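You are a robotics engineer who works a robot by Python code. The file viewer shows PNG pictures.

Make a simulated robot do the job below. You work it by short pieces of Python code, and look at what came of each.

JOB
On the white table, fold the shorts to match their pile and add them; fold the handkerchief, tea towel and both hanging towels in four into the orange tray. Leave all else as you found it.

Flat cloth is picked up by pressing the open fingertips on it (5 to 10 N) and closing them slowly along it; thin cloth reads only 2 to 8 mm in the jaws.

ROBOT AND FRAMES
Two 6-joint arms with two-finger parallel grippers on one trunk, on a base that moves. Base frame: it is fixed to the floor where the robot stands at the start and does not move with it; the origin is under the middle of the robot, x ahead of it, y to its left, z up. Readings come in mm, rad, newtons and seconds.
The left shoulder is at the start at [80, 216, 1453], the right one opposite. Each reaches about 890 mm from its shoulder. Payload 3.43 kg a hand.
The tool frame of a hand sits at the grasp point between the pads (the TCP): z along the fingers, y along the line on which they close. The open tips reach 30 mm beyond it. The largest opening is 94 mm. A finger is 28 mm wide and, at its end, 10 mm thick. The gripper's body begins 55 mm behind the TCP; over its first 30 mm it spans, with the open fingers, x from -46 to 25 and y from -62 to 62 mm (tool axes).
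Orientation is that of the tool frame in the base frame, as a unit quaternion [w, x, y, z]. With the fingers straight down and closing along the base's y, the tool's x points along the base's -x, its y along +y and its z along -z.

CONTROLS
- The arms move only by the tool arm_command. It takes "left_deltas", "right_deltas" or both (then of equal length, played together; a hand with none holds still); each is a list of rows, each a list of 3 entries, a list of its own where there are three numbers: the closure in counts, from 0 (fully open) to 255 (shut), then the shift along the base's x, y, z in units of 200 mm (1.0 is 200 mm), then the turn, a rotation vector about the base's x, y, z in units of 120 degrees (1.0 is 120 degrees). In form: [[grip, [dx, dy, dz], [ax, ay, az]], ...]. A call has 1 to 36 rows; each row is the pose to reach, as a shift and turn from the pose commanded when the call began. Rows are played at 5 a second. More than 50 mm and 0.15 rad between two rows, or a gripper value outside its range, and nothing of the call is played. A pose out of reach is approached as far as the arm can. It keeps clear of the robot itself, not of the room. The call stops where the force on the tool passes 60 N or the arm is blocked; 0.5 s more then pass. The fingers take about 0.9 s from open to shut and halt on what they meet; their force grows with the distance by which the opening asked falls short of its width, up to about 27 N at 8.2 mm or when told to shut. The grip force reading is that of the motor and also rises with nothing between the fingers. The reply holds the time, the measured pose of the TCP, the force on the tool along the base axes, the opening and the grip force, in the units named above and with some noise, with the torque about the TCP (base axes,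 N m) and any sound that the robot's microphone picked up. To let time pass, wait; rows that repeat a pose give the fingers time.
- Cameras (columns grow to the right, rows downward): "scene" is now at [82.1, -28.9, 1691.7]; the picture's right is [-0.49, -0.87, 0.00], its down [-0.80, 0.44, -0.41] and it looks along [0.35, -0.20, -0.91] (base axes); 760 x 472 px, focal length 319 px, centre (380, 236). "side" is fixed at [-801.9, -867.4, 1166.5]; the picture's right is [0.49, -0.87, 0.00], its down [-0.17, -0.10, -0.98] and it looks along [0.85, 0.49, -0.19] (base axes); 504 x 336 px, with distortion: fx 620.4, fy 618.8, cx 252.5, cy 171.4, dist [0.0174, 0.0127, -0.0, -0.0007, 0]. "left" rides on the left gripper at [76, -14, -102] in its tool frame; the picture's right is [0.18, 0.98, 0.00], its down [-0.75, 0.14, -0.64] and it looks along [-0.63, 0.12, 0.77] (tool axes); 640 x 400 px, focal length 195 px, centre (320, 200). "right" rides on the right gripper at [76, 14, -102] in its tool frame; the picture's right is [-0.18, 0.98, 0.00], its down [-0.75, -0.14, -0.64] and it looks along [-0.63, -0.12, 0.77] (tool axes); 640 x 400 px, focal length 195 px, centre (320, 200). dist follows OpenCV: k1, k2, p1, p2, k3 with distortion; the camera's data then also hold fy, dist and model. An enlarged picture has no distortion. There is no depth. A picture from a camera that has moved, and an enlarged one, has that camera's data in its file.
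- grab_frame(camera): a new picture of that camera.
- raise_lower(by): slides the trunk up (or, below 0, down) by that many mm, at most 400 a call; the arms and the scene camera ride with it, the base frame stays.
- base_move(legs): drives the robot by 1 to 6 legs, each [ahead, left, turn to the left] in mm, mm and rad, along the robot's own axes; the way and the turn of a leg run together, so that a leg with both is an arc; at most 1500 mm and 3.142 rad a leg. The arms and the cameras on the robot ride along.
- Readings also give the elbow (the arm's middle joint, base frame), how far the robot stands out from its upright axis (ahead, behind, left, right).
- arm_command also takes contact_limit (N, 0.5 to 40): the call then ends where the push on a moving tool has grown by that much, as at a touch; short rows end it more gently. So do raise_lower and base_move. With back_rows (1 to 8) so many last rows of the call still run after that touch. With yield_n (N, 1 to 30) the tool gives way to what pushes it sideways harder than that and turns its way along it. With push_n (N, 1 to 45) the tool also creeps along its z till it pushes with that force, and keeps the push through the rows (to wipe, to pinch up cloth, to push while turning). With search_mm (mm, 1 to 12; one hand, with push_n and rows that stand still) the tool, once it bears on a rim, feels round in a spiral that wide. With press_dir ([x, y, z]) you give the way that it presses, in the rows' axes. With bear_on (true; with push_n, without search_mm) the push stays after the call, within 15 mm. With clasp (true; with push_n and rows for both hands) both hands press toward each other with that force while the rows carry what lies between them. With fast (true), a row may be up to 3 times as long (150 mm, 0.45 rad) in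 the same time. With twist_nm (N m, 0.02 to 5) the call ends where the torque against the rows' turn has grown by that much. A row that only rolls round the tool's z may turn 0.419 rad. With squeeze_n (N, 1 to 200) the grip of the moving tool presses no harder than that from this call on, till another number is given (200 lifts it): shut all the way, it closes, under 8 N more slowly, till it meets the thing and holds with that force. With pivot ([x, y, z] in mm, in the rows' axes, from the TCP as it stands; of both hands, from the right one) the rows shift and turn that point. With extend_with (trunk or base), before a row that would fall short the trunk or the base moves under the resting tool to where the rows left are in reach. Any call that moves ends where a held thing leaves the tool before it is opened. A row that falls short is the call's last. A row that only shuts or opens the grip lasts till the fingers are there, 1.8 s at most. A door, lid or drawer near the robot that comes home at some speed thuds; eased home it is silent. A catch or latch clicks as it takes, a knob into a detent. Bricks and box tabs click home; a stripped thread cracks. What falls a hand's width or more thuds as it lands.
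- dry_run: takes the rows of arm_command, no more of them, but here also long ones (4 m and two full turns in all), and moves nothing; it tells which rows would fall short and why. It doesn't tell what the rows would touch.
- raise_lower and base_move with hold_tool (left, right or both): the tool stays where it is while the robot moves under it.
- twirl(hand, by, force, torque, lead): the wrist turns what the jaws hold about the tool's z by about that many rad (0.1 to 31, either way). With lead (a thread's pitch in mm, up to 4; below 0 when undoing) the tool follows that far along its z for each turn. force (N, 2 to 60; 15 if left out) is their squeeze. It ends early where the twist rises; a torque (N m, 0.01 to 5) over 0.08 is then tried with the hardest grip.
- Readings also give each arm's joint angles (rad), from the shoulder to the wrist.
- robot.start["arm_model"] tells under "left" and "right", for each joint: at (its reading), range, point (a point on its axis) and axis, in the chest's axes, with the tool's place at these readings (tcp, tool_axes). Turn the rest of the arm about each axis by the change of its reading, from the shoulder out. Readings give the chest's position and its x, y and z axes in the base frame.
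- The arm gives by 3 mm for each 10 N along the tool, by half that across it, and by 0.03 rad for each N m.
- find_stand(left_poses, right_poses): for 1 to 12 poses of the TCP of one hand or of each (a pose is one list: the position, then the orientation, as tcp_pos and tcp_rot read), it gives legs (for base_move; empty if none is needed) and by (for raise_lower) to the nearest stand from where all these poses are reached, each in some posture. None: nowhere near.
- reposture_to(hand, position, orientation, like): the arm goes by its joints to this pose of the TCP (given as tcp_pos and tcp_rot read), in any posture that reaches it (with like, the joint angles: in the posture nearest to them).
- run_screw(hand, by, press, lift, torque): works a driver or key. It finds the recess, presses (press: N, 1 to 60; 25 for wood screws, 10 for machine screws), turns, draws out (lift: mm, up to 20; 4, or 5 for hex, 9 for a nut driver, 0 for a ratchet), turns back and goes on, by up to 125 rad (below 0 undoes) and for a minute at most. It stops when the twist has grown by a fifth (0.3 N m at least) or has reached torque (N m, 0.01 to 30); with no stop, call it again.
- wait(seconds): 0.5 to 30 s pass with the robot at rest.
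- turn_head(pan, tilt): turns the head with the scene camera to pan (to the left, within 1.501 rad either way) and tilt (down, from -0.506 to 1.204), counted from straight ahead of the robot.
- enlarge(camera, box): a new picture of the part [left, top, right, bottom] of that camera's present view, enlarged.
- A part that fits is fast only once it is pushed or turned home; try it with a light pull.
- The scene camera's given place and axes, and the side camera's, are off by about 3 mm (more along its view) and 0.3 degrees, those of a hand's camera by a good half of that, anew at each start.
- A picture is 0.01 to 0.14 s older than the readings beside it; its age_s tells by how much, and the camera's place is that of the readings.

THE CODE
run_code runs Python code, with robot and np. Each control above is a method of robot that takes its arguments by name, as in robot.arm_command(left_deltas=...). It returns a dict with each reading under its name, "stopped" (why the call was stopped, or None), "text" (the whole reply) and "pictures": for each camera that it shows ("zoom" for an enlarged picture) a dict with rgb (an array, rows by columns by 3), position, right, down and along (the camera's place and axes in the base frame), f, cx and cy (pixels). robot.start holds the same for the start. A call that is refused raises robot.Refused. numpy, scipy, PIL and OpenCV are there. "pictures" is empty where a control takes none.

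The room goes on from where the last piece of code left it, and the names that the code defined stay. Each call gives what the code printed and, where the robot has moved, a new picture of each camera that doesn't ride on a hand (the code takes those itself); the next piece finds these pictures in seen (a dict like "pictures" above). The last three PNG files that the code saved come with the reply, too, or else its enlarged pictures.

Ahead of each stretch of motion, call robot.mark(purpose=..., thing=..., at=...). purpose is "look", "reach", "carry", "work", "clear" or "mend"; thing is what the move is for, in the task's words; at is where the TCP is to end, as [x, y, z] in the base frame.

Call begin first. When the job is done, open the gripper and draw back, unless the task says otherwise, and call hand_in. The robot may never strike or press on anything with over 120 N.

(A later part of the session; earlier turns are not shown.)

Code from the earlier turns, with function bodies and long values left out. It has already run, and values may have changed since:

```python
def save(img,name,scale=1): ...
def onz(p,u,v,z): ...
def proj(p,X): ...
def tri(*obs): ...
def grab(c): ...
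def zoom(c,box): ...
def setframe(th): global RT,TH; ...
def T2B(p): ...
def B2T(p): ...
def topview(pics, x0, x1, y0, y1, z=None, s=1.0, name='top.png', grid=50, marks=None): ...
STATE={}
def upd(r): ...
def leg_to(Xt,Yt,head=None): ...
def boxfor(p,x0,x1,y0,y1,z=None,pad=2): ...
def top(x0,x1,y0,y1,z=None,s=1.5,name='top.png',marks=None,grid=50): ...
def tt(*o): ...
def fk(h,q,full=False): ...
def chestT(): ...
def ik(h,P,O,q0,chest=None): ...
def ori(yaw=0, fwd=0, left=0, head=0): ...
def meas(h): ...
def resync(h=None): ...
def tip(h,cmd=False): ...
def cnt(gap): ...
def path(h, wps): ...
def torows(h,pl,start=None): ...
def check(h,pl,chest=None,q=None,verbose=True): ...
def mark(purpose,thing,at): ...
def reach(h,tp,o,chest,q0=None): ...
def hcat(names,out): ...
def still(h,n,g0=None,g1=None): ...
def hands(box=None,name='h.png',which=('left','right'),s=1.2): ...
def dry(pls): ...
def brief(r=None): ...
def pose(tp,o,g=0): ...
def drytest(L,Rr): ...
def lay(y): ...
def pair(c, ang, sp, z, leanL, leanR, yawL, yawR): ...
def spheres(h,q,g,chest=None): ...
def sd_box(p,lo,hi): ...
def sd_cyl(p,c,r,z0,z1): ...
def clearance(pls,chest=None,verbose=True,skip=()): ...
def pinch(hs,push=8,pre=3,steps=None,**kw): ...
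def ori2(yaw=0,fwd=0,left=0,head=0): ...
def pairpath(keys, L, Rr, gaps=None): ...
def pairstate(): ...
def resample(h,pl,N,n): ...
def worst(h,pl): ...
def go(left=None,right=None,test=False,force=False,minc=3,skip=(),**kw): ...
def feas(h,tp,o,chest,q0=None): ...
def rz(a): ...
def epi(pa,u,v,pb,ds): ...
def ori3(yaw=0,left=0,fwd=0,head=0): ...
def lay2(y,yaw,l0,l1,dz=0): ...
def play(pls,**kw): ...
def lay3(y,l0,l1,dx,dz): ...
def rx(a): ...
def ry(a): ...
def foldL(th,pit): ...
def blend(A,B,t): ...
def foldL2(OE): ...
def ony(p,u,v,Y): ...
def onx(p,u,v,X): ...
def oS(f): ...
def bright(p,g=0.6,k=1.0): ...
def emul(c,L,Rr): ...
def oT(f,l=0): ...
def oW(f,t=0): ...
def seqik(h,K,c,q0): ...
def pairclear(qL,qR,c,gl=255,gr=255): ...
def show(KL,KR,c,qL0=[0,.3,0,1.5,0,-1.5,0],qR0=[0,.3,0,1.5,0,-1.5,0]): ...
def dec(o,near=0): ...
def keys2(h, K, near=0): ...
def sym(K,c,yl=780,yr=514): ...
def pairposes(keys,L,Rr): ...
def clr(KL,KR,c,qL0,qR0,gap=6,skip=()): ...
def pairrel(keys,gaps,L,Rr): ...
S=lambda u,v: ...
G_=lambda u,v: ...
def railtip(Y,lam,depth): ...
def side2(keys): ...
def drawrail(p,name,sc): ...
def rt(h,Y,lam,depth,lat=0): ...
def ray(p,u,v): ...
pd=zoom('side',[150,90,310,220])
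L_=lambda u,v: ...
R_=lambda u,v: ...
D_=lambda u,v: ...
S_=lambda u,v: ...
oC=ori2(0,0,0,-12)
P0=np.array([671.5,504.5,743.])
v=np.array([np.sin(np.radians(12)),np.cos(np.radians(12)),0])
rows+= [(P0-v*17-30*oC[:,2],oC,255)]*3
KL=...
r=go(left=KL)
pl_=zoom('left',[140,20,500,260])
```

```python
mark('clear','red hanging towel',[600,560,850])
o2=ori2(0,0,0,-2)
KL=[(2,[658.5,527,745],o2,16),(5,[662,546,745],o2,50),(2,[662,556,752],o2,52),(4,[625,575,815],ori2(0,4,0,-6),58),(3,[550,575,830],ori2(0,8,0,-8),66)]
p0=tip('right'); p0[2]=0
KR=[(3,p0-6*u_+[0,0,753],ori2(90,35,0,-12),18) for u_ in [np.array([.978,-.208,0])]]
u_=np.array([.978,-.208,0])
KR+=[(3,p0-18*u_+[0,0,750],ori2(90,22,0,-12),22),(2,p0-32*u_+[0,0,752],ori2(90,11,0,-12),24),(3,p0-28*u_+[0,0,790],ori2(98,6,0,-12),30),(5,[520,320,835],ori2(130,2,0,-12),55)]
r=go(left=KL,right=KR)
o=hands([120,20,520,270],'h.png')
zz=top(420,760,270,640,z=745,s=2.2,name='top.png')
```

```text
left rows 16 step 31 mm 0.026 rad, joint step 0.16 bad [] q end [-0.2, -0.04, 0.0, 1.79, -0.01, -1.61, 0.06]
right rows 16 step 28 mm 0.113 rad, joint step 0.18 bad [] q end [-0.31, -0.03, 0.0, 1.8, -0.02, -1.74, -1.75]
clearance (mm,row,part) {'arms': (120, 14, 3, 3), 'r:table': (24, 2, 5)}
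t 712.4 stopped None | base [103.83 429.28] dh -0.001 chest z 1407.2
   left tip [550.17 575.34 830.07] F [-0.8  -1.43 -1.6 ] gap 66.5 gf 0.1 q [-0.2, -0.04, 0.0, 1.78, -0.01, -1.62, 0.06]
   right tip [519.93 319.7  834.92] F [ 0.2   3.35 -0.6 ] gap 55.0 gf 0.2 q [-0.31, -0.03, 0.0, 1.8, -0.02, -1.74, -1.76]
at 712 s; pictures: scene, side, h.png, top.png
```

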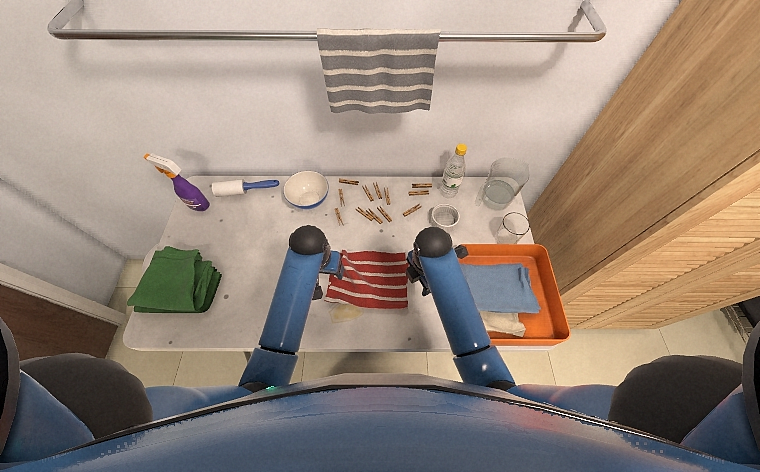

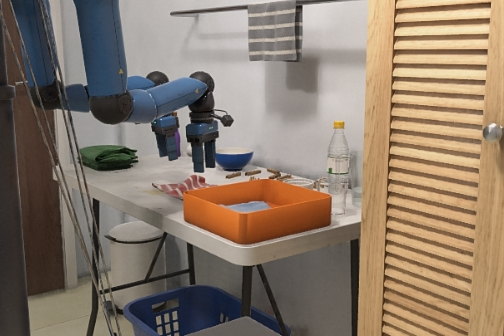

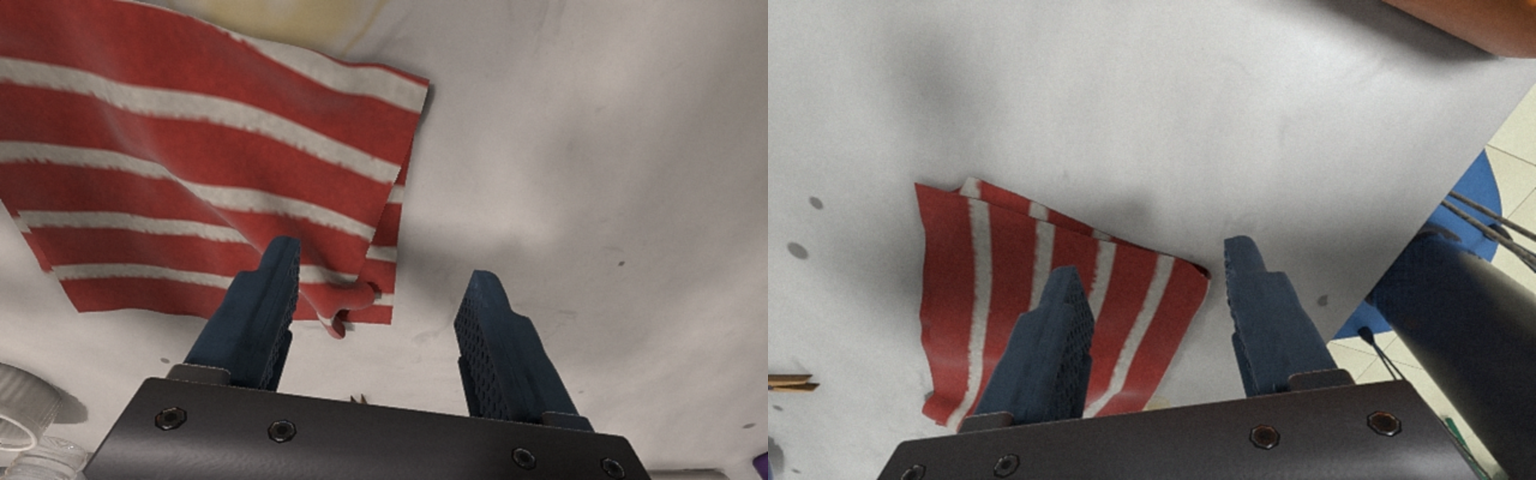

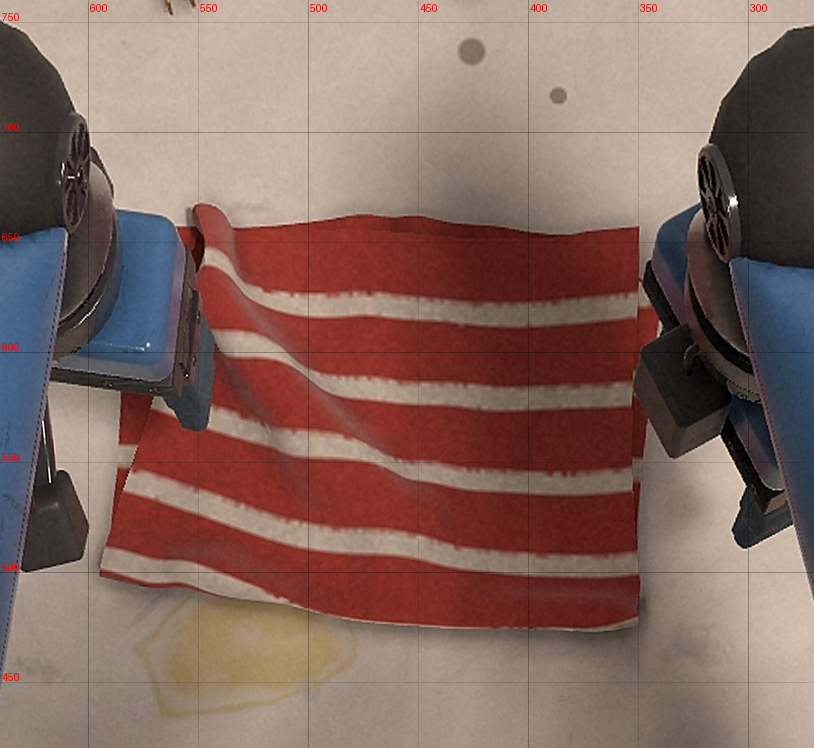

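```python
HD=-2.3
oN=ori2(0,16,0,HD); oF=ori2(180,0,0,HD)
pN=np.array([504,471]); pF=np.array([622,466.3])
KL=keys2('left',[(5,[505,490,805],(-4,15,0),80),(4,[*pN,760],dec(oN),82)],0)
KR=keys2('right',[(5,[605,430,805],(165,0,0),78),(4,[*pF,758],dec(oF,170),82)],130)
mark('reach','red hanging towel',[496,471,773])
r=go(left=KL,right=KR)
if r:
    o=hands([120,20,520,270],'h.png')
```

```text
left rows 14 step 18 mm 0.026 rad, joint step 0.07 bad [] q end [-0.6, -0.11, 0.0, 1.62, -0.15, -1.27, 0.59]
right rows 14 step 24 mm 0.139 rad, joint step 0.11 bad [] q end [-0.52, 0.5, 0.0, 0.82, 0.0, -1.32, -2.58]
clearance (mm,row,part) {'arms': (26, 4, 3, 3)}
t 715.7 stopped None | base [103.83 429.28] dh -0.001 chest z 1407.2
   left tip [503.51 471.49 759.79] F [ 1.19 -0.25  0.2 ] gap 81.4 gf 0.0 q [-0.59, -0.12, 0.0, 1.63, -0.15, -1.26, 0.58]
   right tip [622.63 466.4  758.7 ] F [-1.42  0.26  0.3 ] gap 81.1 gf 0.2 q [-0.52, 0.5, 0.0, 0.82, 0.0, -1.32, -2.58]
at 716 s; pictures: scene, side, h.png
```

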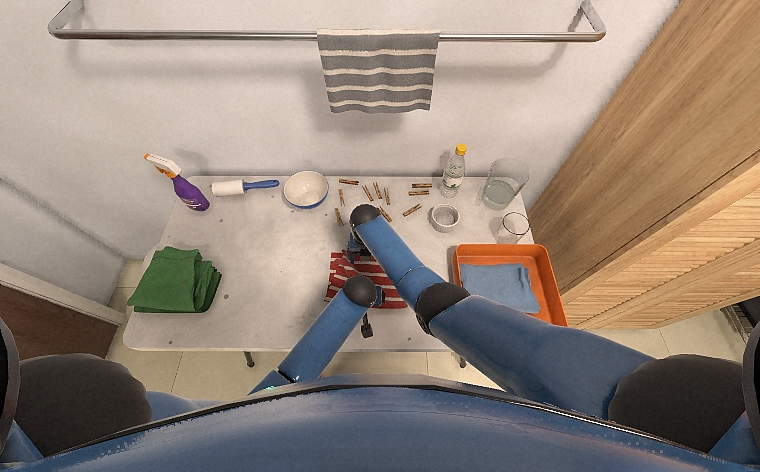

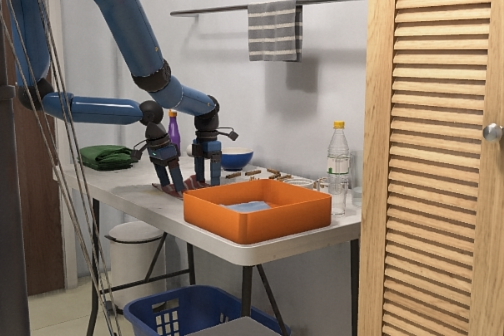

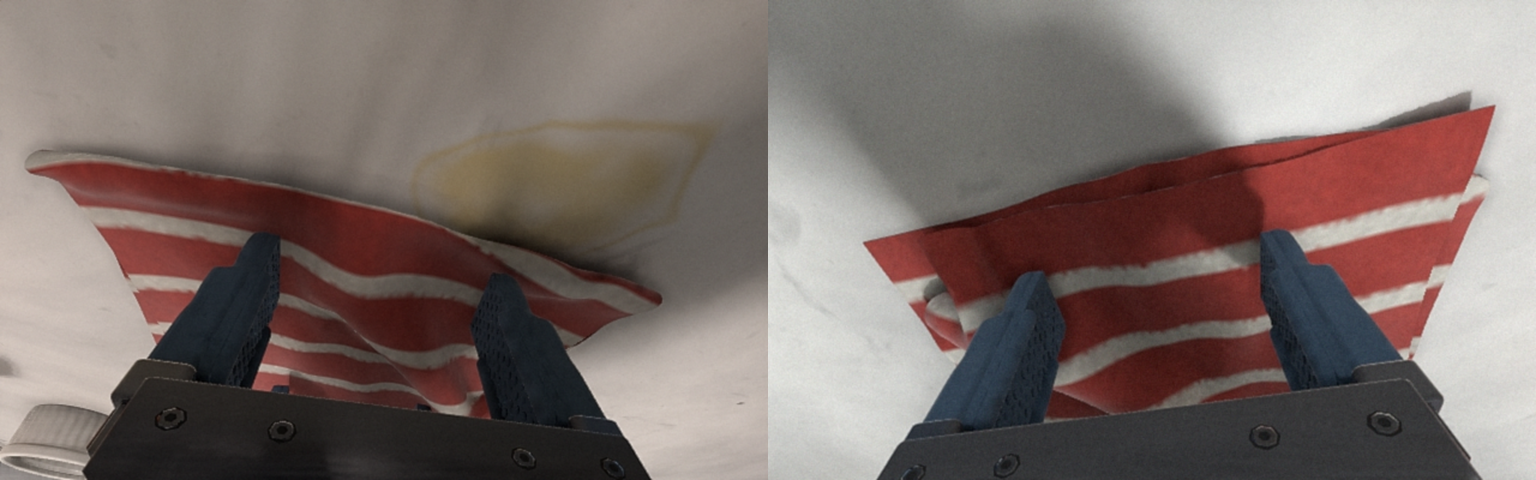

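```python
r=go(left=[(3,[*pN,747],oN,None)],right=[(3,[*pF,744],oF,None)])
r=pinch(['left','right'],push=8,pre=3,steps=[70,58,46,34,22,12],press_dir=[0,0,-1])
pr0=zoom('right',[250,100,390,210]); save(bright(pr0,0.6),'l.png',1.3)
mark('work','red hanging towel',[497,471,805])
a,b=tip('left'),tip('right')
r=go(left=[(2,a+[1,0,7],None,None),(2,a+[1.5,0,9],None,None),(4,a+[1.5,0,36],None,None)],right=[(2,b+[-1,0,7],None,None),(2,b+[-1.5,0,9],None,None),(4,b+[-1.5,0,36],None,None)])
pr_=zoom('right',[250,100,390,210]); save(bright(pr_,0.6),'r.png',1.3); hcat(['l.png','r.png'],'h.png')
o=hands([120,20,520,270],'h2.png')
```

```text
left rows 3 step 4 mm 0.002 rad, joint step 0.02 bad [] q end [-0.6, -0.11, 0.0, 1.57, -0.16, -1.23, 0.59]
right rows 3 step 5 mm 0.002 rad, joint step 0.04 bad [] q end [-0.52, 0.53, 0.0, 0.72, 0.0, -1.25, -2.58]
clearance (mm,row,part) {'arms': (36, 0, 2, 1)}
t 716.7 stopped None | base [103.83 429.28] dh -0.001 chest z 1407.3
   left tip [504.44 470.77 746.97] F [ 0.66 -1.02  2.1 ] gap 81.4 gf 0.6 q [-0.6, -0.11, 0.0, 1.57, -0.16, -1.23, 0.6]
   right tip [622.45 466.52 744.1 ] F [-1.34  1.6  -0.5 ] gap 81.1 gf 0.0 q [-0.52, 0.54, 0.0, 0.71, -0.0, -1.25, -2.58]
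t 731.3 stopped None | base [103.83 429.28] dh -0.001 chest z 1407.3
   left tip [505.22 470.33 746.92] F [ 2.93 -0.49  7.7 ] gap 6.7 gf 10.1 q [-0.59, -0.11, 0.0, 1.57, -0.16, -1.22, 0.59]
   right tip [622.17 467.81 742.1 ] F [-1.26 -0.87  7.7 ] gap 9.6 gf 25.3 q [-0.52, 0.54, 0.0, 0.7, -0.0, -1.23, -2.58]
left rows 8 step 10 mm 0.000 rad, joint step 0.03 bad [] q end [-0.59, -0.12, 0.0, 1.69, -0.15, -1.33, 0.57]
right rows 8 step 10 mm 0.000 rad, joint step 0.05 bad [] q end [-0.52, 0.47, 0.0, 0.94, -0.0, -1.4, -2.58]
clearance (mm,row,part) {'arms': (23, 7, 2, 1)}
t 733.3 stopped None | base [103.83 429.28] dh -0.001 chest z 1407.2
   left tip [505.87 471.05 778.56] F [ 0.03  0.45 -2.1 ] gap 6.5 gf 10.4 q [-0.59, -0.12, 0.0, 1.69, -0.15, -1.33, 0.57]
   right tip [619.81 466.4  774.3 ] F [-1.22 -1.72 -1.7 ] gap 9.1 gf 23.7 q [-0.52, 0.47, 0.0, 0.93, -0.0, -1.39, -2.58]
at 733 s; pictures: scene, side, h.png, h2.png
```

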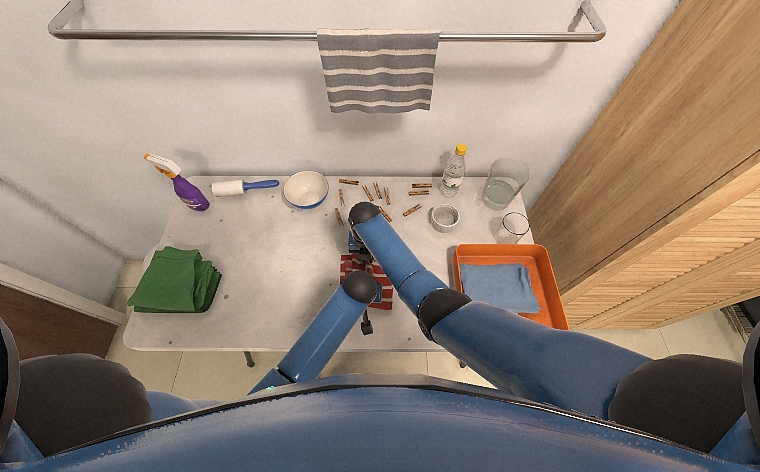

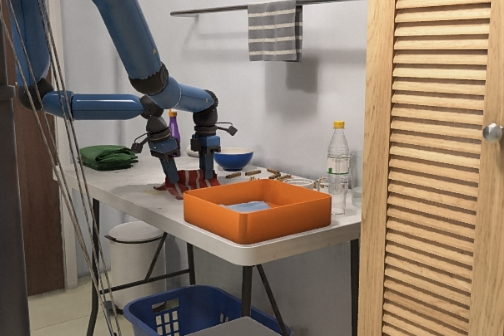

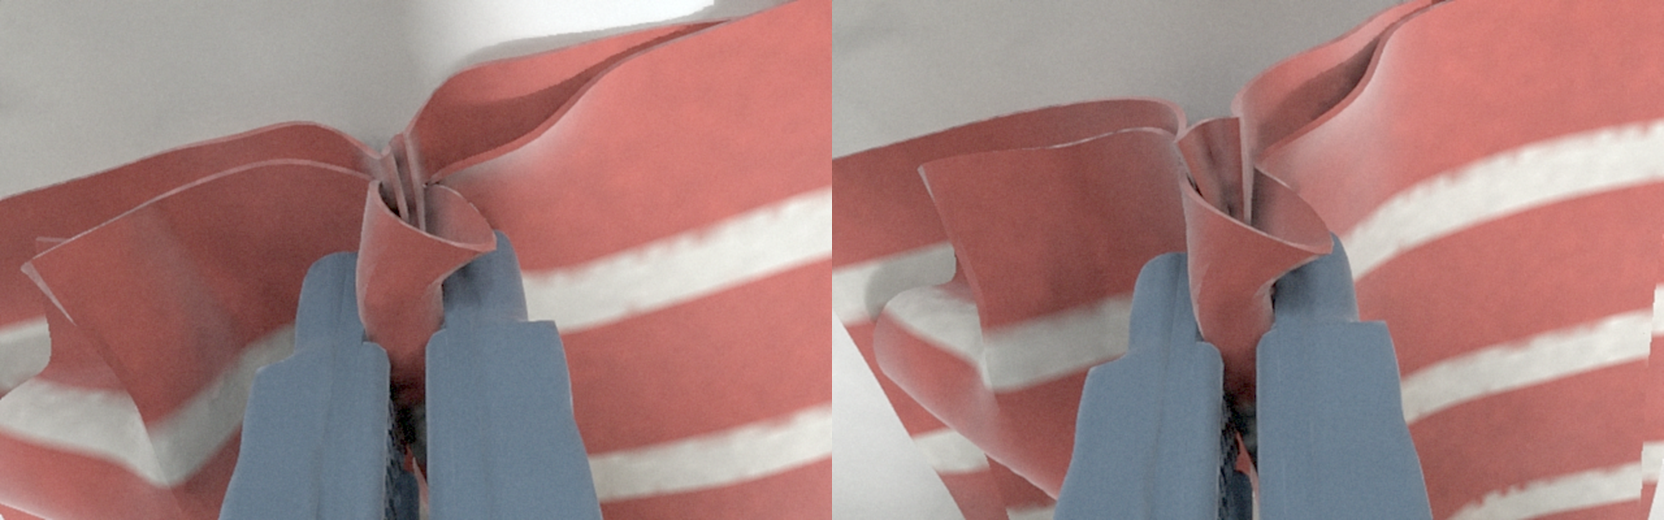

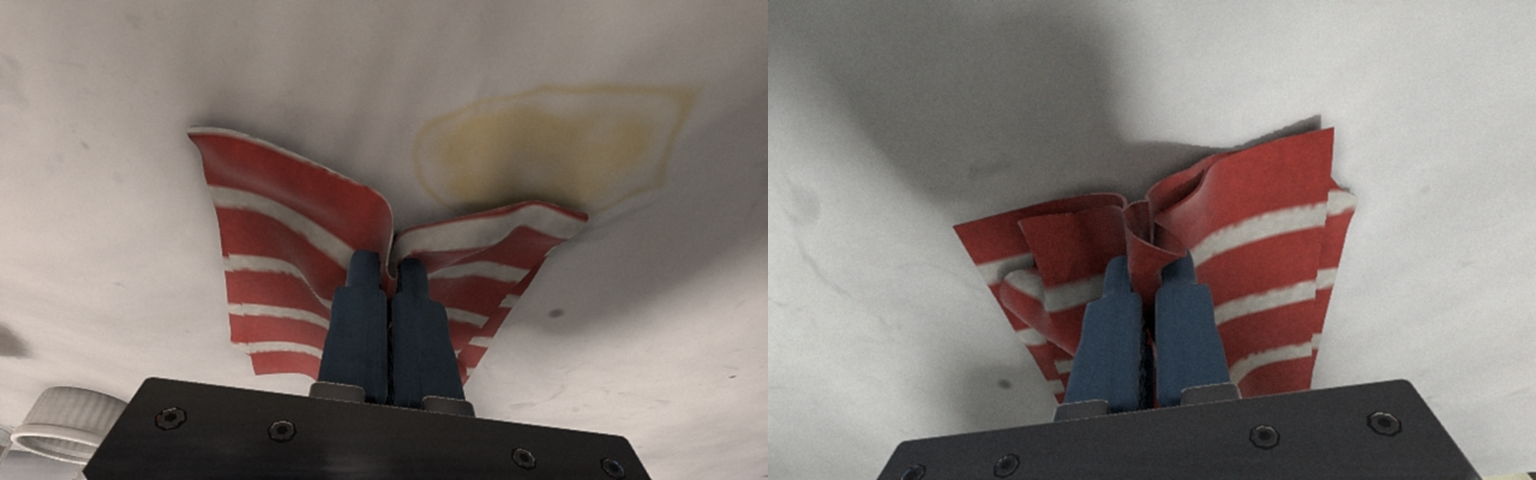

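```python
a,b=tip('left'),tip('right')
r=go(left=[(7,a+[0,0,70],None,None)],right=[(7,b+[0,0,70],None,None)])
pr_=zoom('right',[250,100,390,210]); save(bright(pr_,0.6),'r.png',1.3); hcat(['l.png','r.png'],'h.png')
o=hands([170,20,470,260],'h2.png')
pd=zoom('side',[140,110,260,210]); save(bright(pd,0.8),'d.png',2)
```

```text
left rows 7 step 10 mm 0.000 rad, joint step 0.03 bad [] q end [-0.59, -0.12, 0.0, 1.9, -0.14, -1.54, 0.53]
right rows 7 step 10 mm 0.000 rad, joint step 0.05 bad [] q end [-0.52, 0.43, 0.0, 1.22, -0.0, -1.64, -2.58]
clearance (mm,row,part) {'arms': (13, 6, 2, 1)}
t 735.0 stopped None | base [103.83 429.28] dh -0.001 chest z 1407.2
   left tip [505.74 471.1  848.76] F [ 0.25  0.43 -0.9 ] gap 6.5 gf 10.1 q [-0.59, -0.12, 0.0, 1.91, -0.14, -1.54, 0.53]
   right tip [620.17 466.33 843.9 ] F [-1.02  0.11 -2.  ] gap 9.1 gf 23.8 q [-0.52, 0.43, 0.0, 1.22, -0.0, -1.64, -2.58]
Traceback (most recent call last):
  File "code233", line 3, in <module>
    pr_=zoom('right',[250,100,390,210]); save(bright(pr_,0.6),'r.png',1.3); hcat(['l.png','r.png'],'h.png')
                                                                            ~~~~^^^^^^^^^^^^^^^^^^^^^^^^^^^
  File "code11", line 9, in hcat
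    ims=[Image.open(n) for n in names]; W=sum(i.width for i in ims); H=max(i.height for i in ims)
         ~~~~~~~~~~^^^
FileNotFoundError: [Errno 2] No such file or directory: 'l.png'
at 735 s; pictures: scene, side, r.png
```

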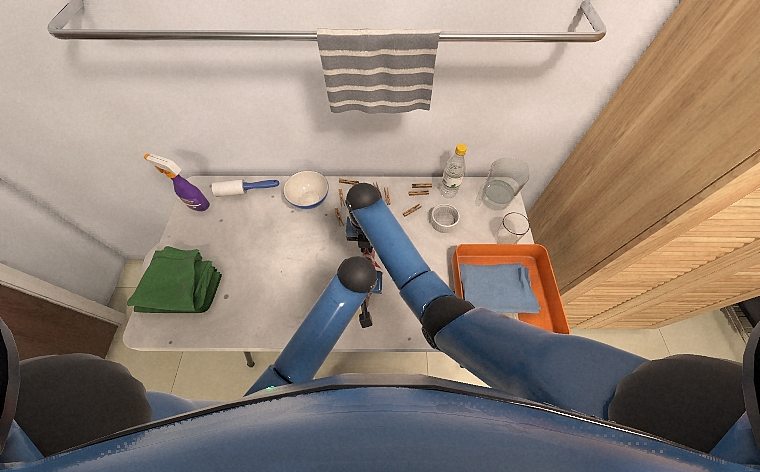

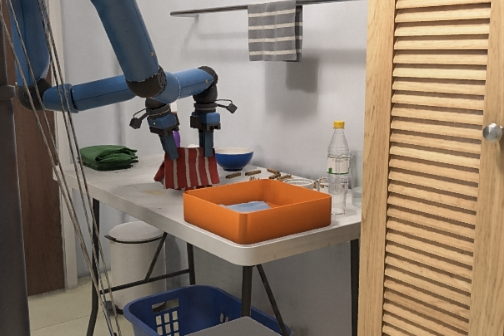

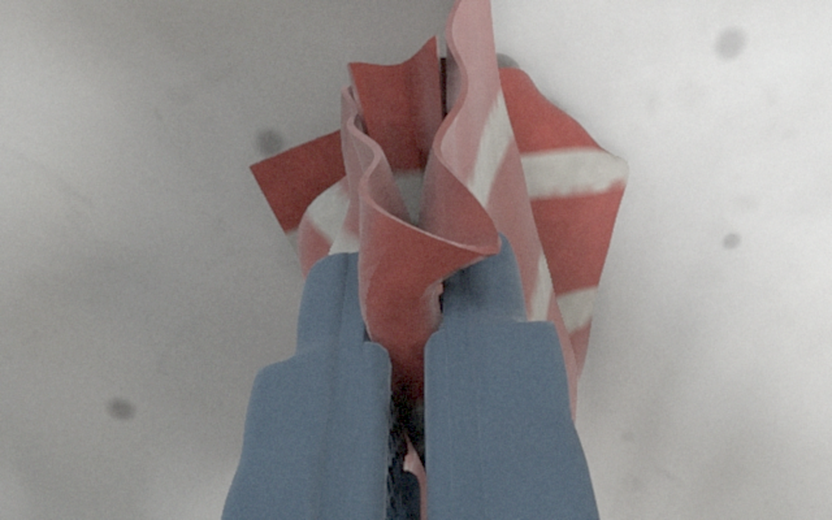

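```python
pr_=zoom('right',[240,70,400,220]); save(bright(pr_,0.6),'r.png',1.4)
pl_=zoom('left',[230,70,410,220]); save(bright(pl_,0.7),'l.png',1.4); hcat(['l.png','r.png'],'h.png')
pd=zoom('side',[145,135,235,200]); save(bright(pd,0.7),'d.png',2)
ps=zoom('scene',[335,235,405,315]); save(bright(ps,0.8),'s.png',1.4)
```

```text
at 735 s; pictures: h.png, d.png, s.png
```

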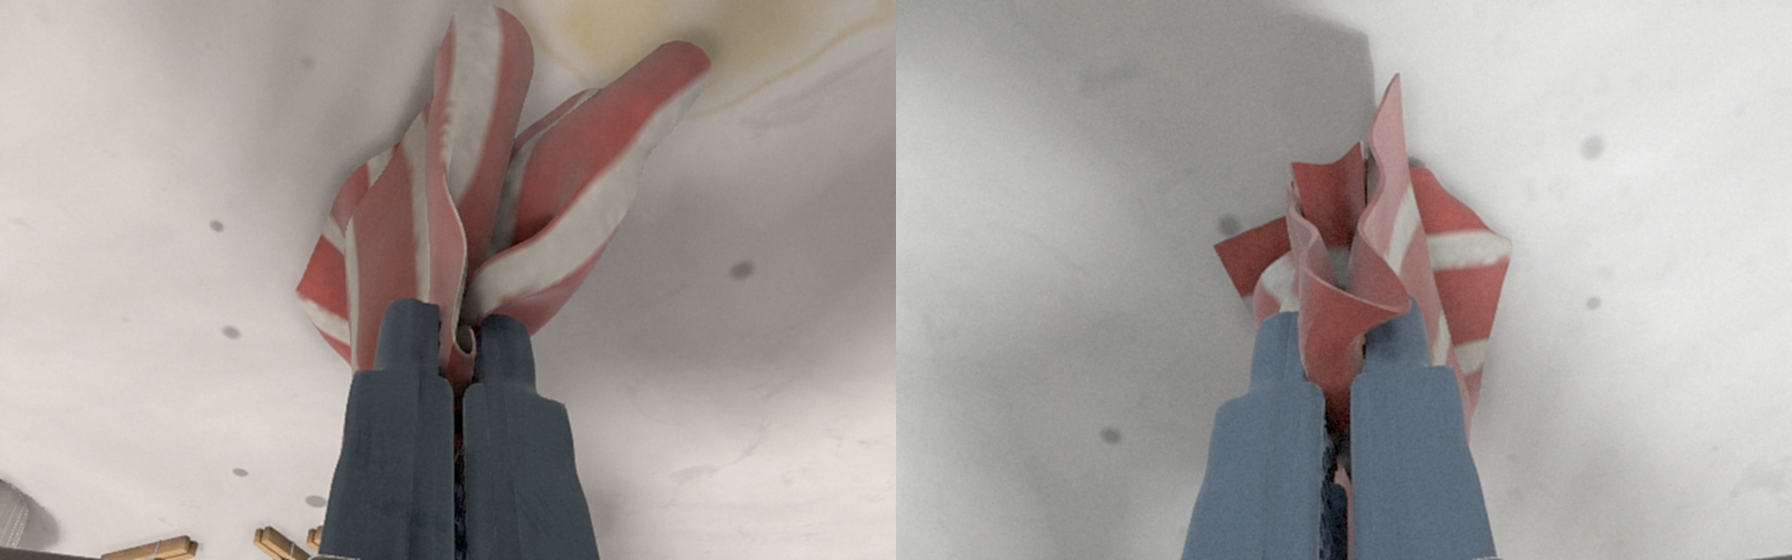

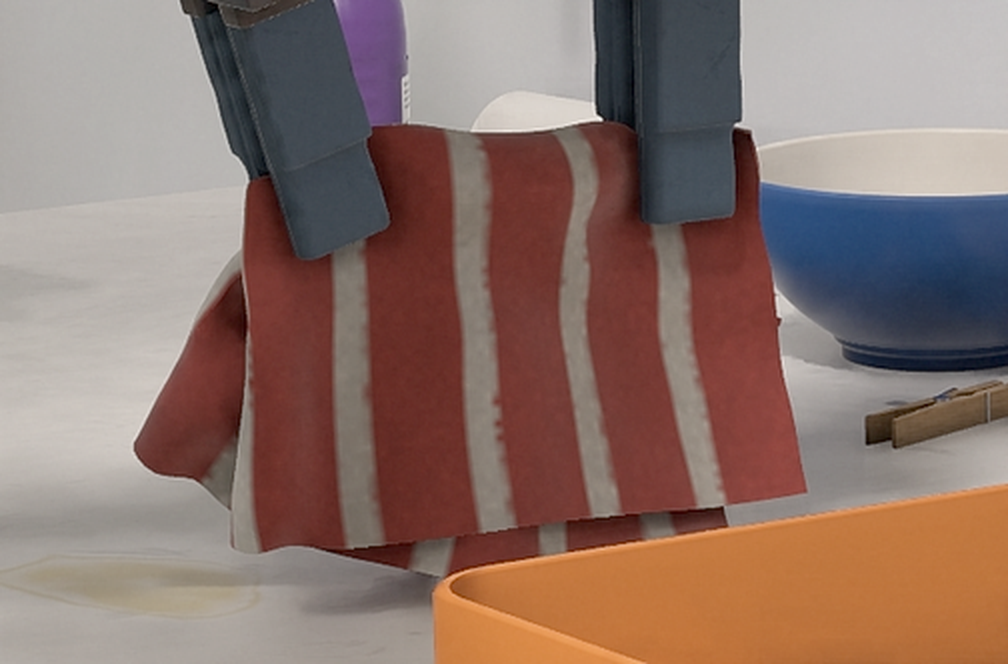

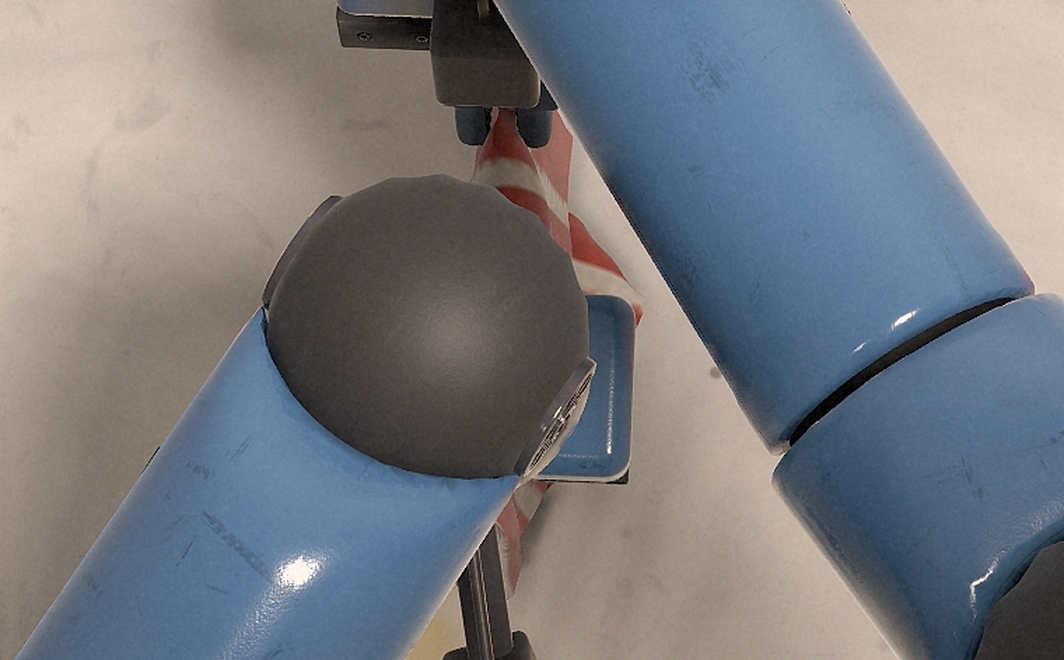

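```python
R_=lambda u,v:(pr_,(u-896)/1.4,v/1.4)
print('cam',B2T(pr_['position']))
for nm,p in (('BL',(1214,246)),('footL',(1292,163)),('ridge',(1360,145)),('footR',(1420,168)),('tuck',(1510,245)),('stripe',(1340,247))):
    print(nm,[np.round(B2T(onz(*R_(*p),z))).tolist() for z in (743,760,775,790)])
print('outer C',tt(R_(1397,74),(pd,806/2,492/2)))
print('inner via side',tt(R_(1420,168),(pd,724/2,507/2)),tt(R_(1360,145),(pd,724/2,507/2)))
print('A',tt((pl_,465/1.4,8/1.4),(pd,240/2,549/2)),'B',tt((pl_,700/1.4,55/1.4),(pd,137/2,445/2)))
```

```text
cam [695.82 449.99 976.9 ]
BL [[616.0, 512.0, 743.0], [622.0, 508.0, 760.0], [627.0, 504.0, 775.0], [632.0, 500.0, 790.0]]
footL [[635.0, 480.0, 743.0], [639.0, 478.0, 760.0], [643.0, 476.0, 775.0], [647.0, 474.0, 790.0]]
ridge [[635.0, 459.0, 743.0], [640.0, 458.0, 760.0], [643.0, 458.0, 775.0], [647.0, 457.0, 790.0]]
footR [[624.0, 442.0, 743.0], [630.0, 443.0, 760.0], [634.0, 443.0, 775.0], [639.0, 444.0, 790.0]]
tuck [[594.0, 418.0, 743.0], [601.0, 420.0, 760.0], [608.0, 422.0, 775.0], [614.0, 424.0, 790.0]]
stripe [[606.0, 472.0, 743.0], [613.0, 470.0, 760.0], [618.0, 469.0, 775.0], [624.0, 468.0, 790.0]]
outer C (array([655.22, 444.05, 757.56]), [1.5, 1.5])
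inner via side (array([627.77, 443.34, 756.28]), [0.9, 0.9]) (array([637.28, 458.74, 752.42]), [0.4, 0.4])
A (array([475.55, 467.89, 760.09]), [0.3, 0.3]) B (array([468.97, 519.44, 782.64]), [1.2, 1.2])
at 735 s; pictures: none, as the robot has not moved
```

```python
def oV(tilt,fwd=0,yaw=90):
    # closing along X; tilt>0: fingers point to the left, <0 to the right
    return ori3(yaw,tilt,fwd)
print(oV(-41)[:,2],oV(-41)[:,0],oV(35)[:,2],oV(35)[:,0])
for X,Y,z,f in ((600,480,980,0),(600,480,980,10),(620,470,975,5),(580,470,975,8)):
    KL=[([505,471,880],ori2(0,10,0,-2)),([540,480,940],ori2(35,-10,-15)),([X,Y,z],oV(-41,f))]
    KR=[([625,420,900],ori2(160,5,0)),([610,340,980],oV(20,f)),([X,Y-30,z-35],oV(38,f))]
    print(X,Y,z,f); show(KL,KR,chestT(),qL0=STATE['left_joint angles'],qR0=STATE['right_joint angles']); print(emul(chestT(),KL,KR))
```

```text
[ 0.   -0.66 -0.75] [-0.   -0.75  0.66] [ 0.    0.57 -0.82] [-0.   -0.82 -0.57]
600 480 980 0
   L [-0.56 -0.05  1.95 -0.09 -1.75  0.5 ] 0 0.00 | R [-0.45  0.33  1.53 -0.04 -1.79 -2.35] 0 0.00 | arms 26
   L [-0.26  0.14  1.88  0.35 -1.99  1.01] 4 0.12 | R [-0.09  0.26  1.85  0.4  -1.99 -1.28] 1 0.06 | arms 104
   L [-0.03  0.21  1.78  0.75 -1.86  1.88] 0 0.00 | R [-0.21  0.22  1.69  0.65 -1.71 -1.2 ] 0 0.00 | arms 30
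left hand would fall short: row 2, 3 (row 2: joint 5 at its end (1 is at the shoulder); short by 26.0 mm and 0.262 rad; no clear posture reaches the last pose from here; it does with the base 100.0 mm ahead and 0.0 to the left; with extend_with the robot looks for a place from which the rows are in reach)
right hand would fall short: row 2 (row 2: joint 5 at its end (1 is at the shoulder); short by 24.0 mm and 0.227 rad; another posture of the arm reaches the last pose; with extend_with the robot looks for a place from which the rows are in reach)
600 480 980 10
   L [-0.56 -0.05  1.95 -0.09 -1.75  0.5 ] 0 0.00 | R [-0.45  0.33  1.53 -0.04 -1.79 -2.35] 0 0.00 | arms 26
   L [-0.26  0.14  1.88  0.35 -1.99  1.01] 4 0.12 | R [-0.11  0.19  1.95  0.35 -1.91 -1.34] 0 0.00 | arms 102
   L [-0.04  0.13  1.88  0.72 -1.75  1.77] 0 0.00 | R [-0.23  0.13  1.79  0.61 -1.58 -1.29] 0 0.00 | arms 29
left hand would fall short: row 2, 3 (row 2: joint 5 at its end (1 is at the shoulder); short by 26.0 mm and 0.262 rad; no clear posture reaches the last pose from here; it does with the base 100.0 mm ahead and 0.0 to the left; with extend_with the robot looks for a place from which the rows are in reach)
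620 470 975 5
   L [-0.56 -0.05  1.95 -0.09 -1.75  0.5 ] 0 0.00 | R [-0.45  0.33  1.53 -0.04 -1.79 -2.35] 0 0.00 | arms 26
   L [-0.26  0.14  1.88  0.35 -1.99  1.01] 4 0.12 | R [-0.1   0.24  1.89  0.37 -1.98 -1.31] 0 0.00 | arms 104
   L [-0.06  0.22  1.75  0.73 -1.77  1.82] 0 0.00 | R [-0.18  0.22  1.67  0.64 -1.64 -1.29] 0 0.00 | arms 30
left hand would fall short: row 2, 3 (row 2: joint 5 at its end (1 is at the shoulder); short by 26.0 mm and 0.262 rad; no clear posture reaches the last pose from here; it does with the base 100.0 mm ahead and 0.0 to the left; with extend_with the robot looks for a place from which the rows are in reach)
580 470 975 8
   L [-0.56 -0.05  1.95 -0.09 -1.75  0.5 ] 0 0.00 | R [-0.45  0.33  1.53 -0.04 -1.79 -2.35] 0 0.00 | arms 26
   L [-0.26  0.14  1.88  0.35 -1.99  1.01] 4 0.12 | R [-0.11  0.21  1.93  0.36 -1.93 -1.33] 0 0.00 | arms 103
   L [-0.06  0.09  1.92  0.72 -1.75  1.81] 0 0.00 | R [-0.21  0.09  1.83  0.62 -1.62 -1.28] 0 0.00 | arms 30
left hand would fall short: row 2, 3 (row 2: joint 5 at its end (1 is at the shoulder); short by 26.0 mm and 0.262 rad; no clear posture reaches the last pose from here; it does with the base 100.0 mm ahead and 0.0 to the left; with extend_with the robot looks for a place from which the rows are in reach)
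at 735 s; pictures: scene, side
```

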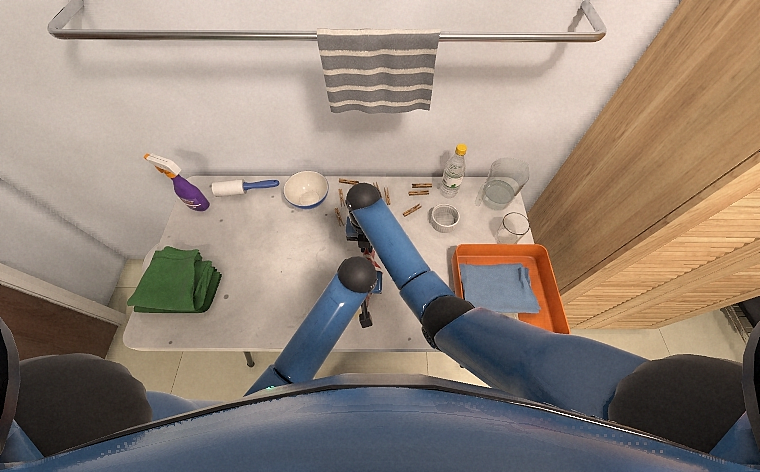

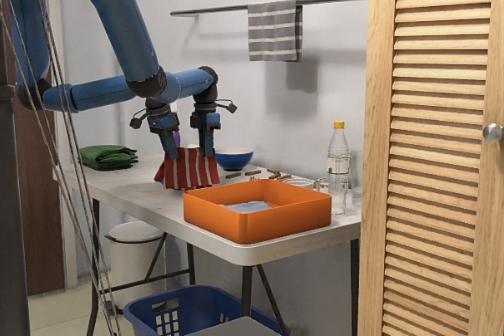

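```python
mark('mend','red hanging towel',[598,500,985])
a=tip('left')
KR=[(2,[620,466,836],None,22),(2,[622,460,872],ori2(176,2,0),28),(4,[625,385,910],ori2(140,6,6),45),(6,[610,345,975],oV(25,10),66),(4,[602,375,985],oV(36,5),72)]
KL=[(4,a,None,None),(4,[520,488,880],ori3(15,-6,15),None),(5,[560,492,930],ori3(55,-24,10),None),(5,[600,480,962],oV(-41,5),None)]
r=go(left=KL,right=KR)
if r:
    o=hands([170,20,470,260],'h.png')
    pd=zoom('side',[150,90,270,200]); save(bright(pd,0.8),'d.png',2)
    ps=zoom('scene',[300,200,430,310]); save(bright(ps,0.8),'s.png',1.4)
```

```text
left rows 21 step 12 mm 0.135 rad, joint step 0.10 bad [] q end [-0.03, 0.16, 0.0, 1.79, 0.73, -1.77, 1.79]
right rows 21 step 22 mm 0.139 rad, joint step 0.11 bad [] q end [-0.05, 0.19, 0.0, 1.87, 0.66, -1.86, -1.29]
clearance (mm,row,part) {'arms': (13, 1, 2, 1)}
t 740.6 stopped None | base [103.83 429.28] dh -0.001 chest z 1407.2
   left tip [599.86 479.6  961.16] F [ 0.8   0.67 -1.7 ] gap 6.2 gf 9.7 q [-0.03, 0.16, 0.0, 1.79, 0.73, -1.78, 1.79]
   right tip [601.78 375.28 984.4 ] F [ 0.37 -0.6  -1.  ] gap 72.2 gf 0.1 q [-0.06, 0.19, 0.0, 1.86, 0.65, -1.86, -1.29]
at 742 s; pictures: scene, side, h.png, d.png, s.png
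```

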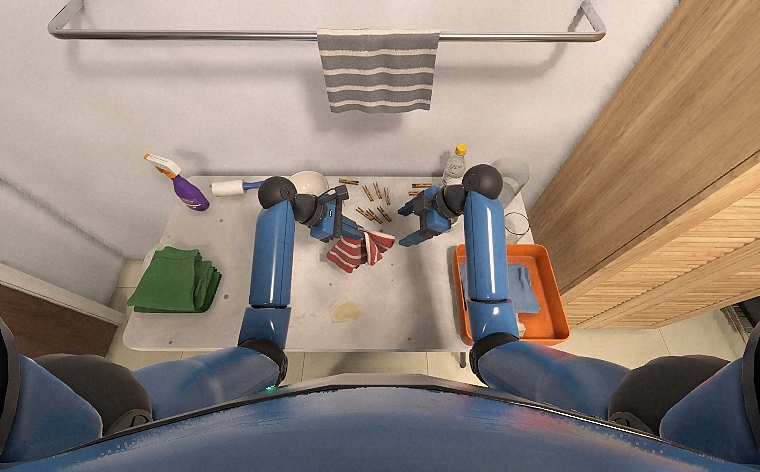

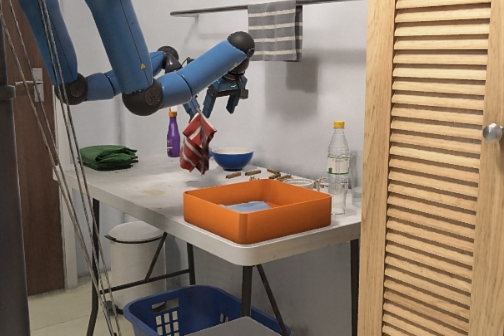

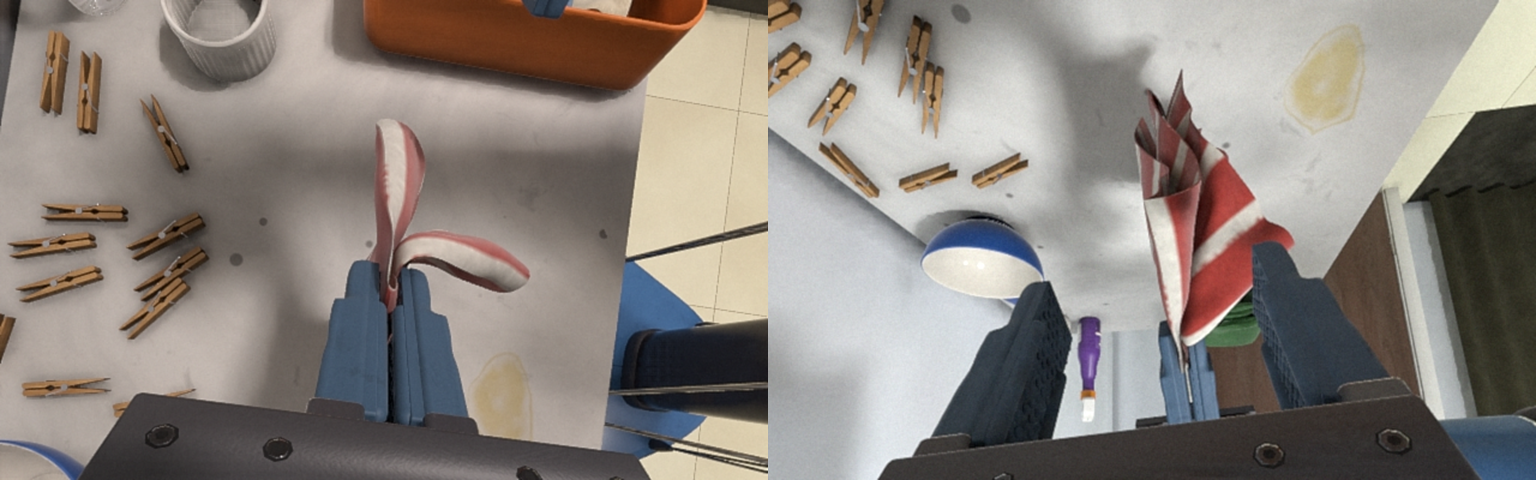

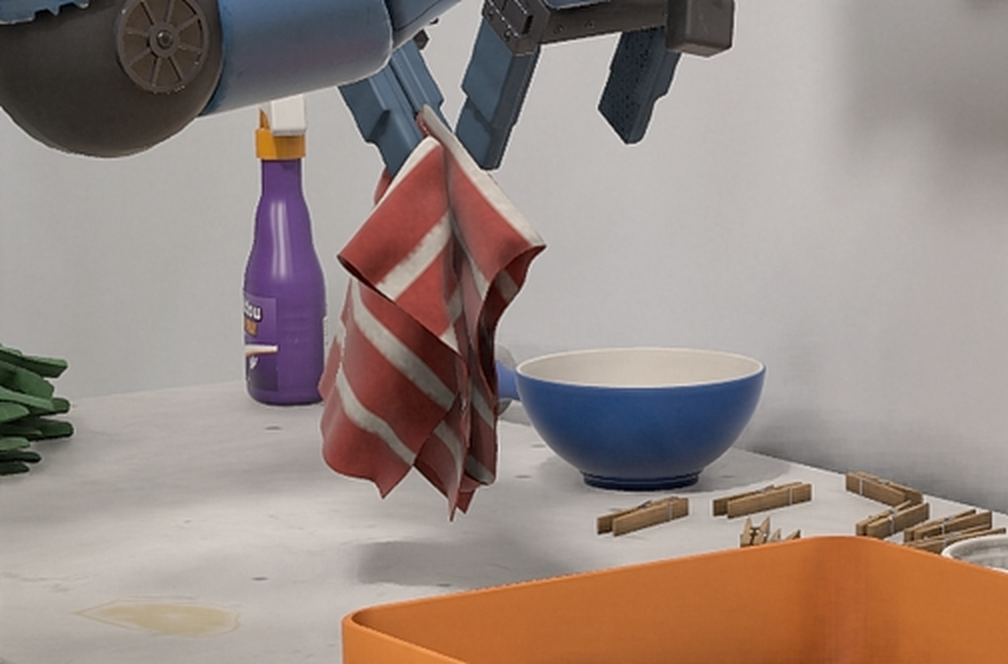

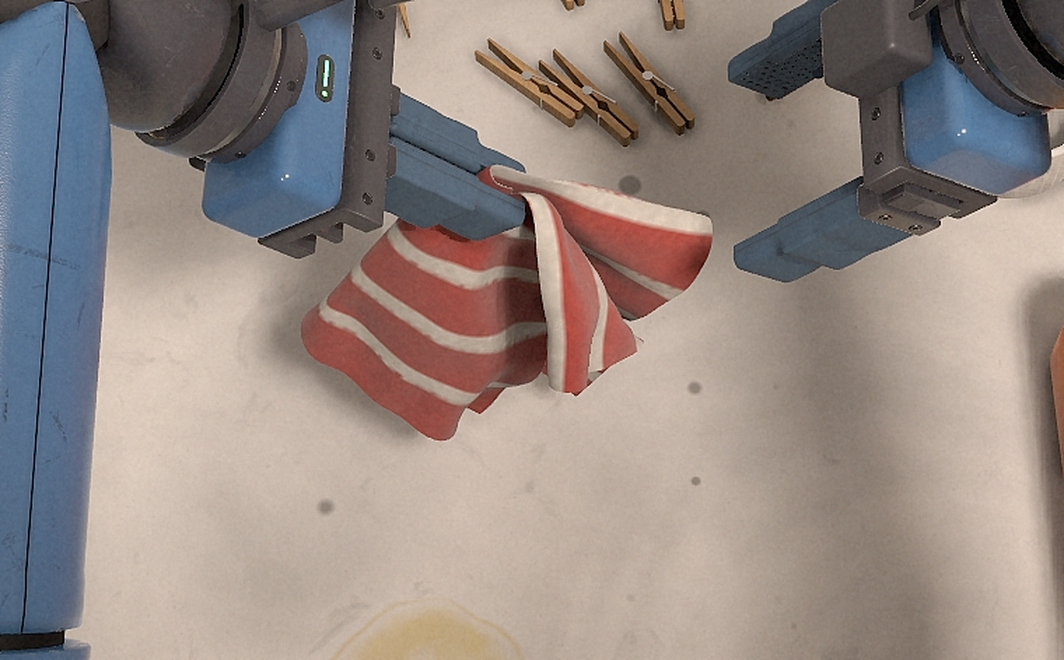

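```python
L_=lambda u,v:(o['left'],u/1.2,v/1.2); R_=lambda u,v:(o['right'],(u-768)/1.2,v/1.2); D_=lambda u,v:(pd,u/2,v/2); S_=lambda u,v:(ps,u/1.4,v/1.4)
print('A',tt(L_(390,122),D_(545,247),S_(710,218)))
print('B',tt(L_(528,278),D_(338,257),S_(556,390)))
print('kink',tt(L_(405,243),D_(432,138),S_(531,196)))
print('apex',tt(L_(393,292),D_(421,108),S_(485,172)))
print('spine end',tt(D_(320,388),S_(303,335)))
print('B mid',tt(L_(470,245),D_(392,195),S_(552,285)))
print('corner1',tt(D_(384,498),S_(445,439)),'corner2',tt(D_(452,521),R_(1182,69)))
print('A side edge',tt(D_(493,340),S_(634,318)))
```

```text
A (array([610.25, 391.82, 929.06]), [3.3, 2.9, 0.9])
B (array([532.4 , 456.62, 924.4 ]), [1.7, 2.6, 1.7])
kink (array([595.27, 466.22, 977.4 ]), [0.9, 1.2, 1.7])
apex (array([598.95, 484.83, 990.37]), [1.5, 2.7, 1.3])
spine end (array([599.13, 582.26, 835.92]), [1.9, 1.9])
B mid (array([566.83, 456.84, 952.55]), [2.7, 0.6, 2.7])
corner1 (array([580.26, 512.48, 785.23]), [11.3, 11.3]) corner2 (array([590.37, 448.4 , 787.65]), [2.9, 2.9])
A side edge (array([594.98, 422.1 , 878.43]), [6.8, 6.8])
at 742 s; pictures: none, as the robot has not moved
```

```python
oI=ori3(90,24,0,-35.5); TI=np.array([589,456,929.])
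mark('mend','red hanging towel',TI-30*oI[:,2])
KR=[(5,TI-68*oI[:,2],oI,94),(5,TI,oI,94)]
r=go(right=KR)
if r:
    o=hands([170,20,470,260],'h.png')
    pd=zoom('side',[150,90,270,200]); save(bright(pd,0.8),'d.png',2)
    ps=zoom('scene',[300,200,430,310]); save(bright(ps,0.8),'s.png',1.4)
```

```text
right rows 10 step 20 mm 0.134 rad, joint step 0.17 bad [] q end [-0.43, 0.12, 0.0, 1.86, 0.2, -1.61, -0.47]
clearance (mm,row,part) {'arms': (35, 9, 3, 3)}
t 744.8 stopped None | base [103.83 429.28] dh -0.001 chest z 1407.2
   left tip [599.86 479.6  961.16] F [ 0.76 -0.   -2.  ] gap 6.2 gf 9.3 q [-0.03, 0.16, 0.0, 1.79, 0.73, -1.78, 1.79]
   right tip [589.09 455.62 929.74] F [ 1.27  0.33 -0.8 ] gap 94.1 gf 0.0 q [-0.43, 0.12, 0.0, 1.86, 0.21, -1.61, -0.48]
at 745 s; pictures: scene, side, h.png, d.png, s.png
```

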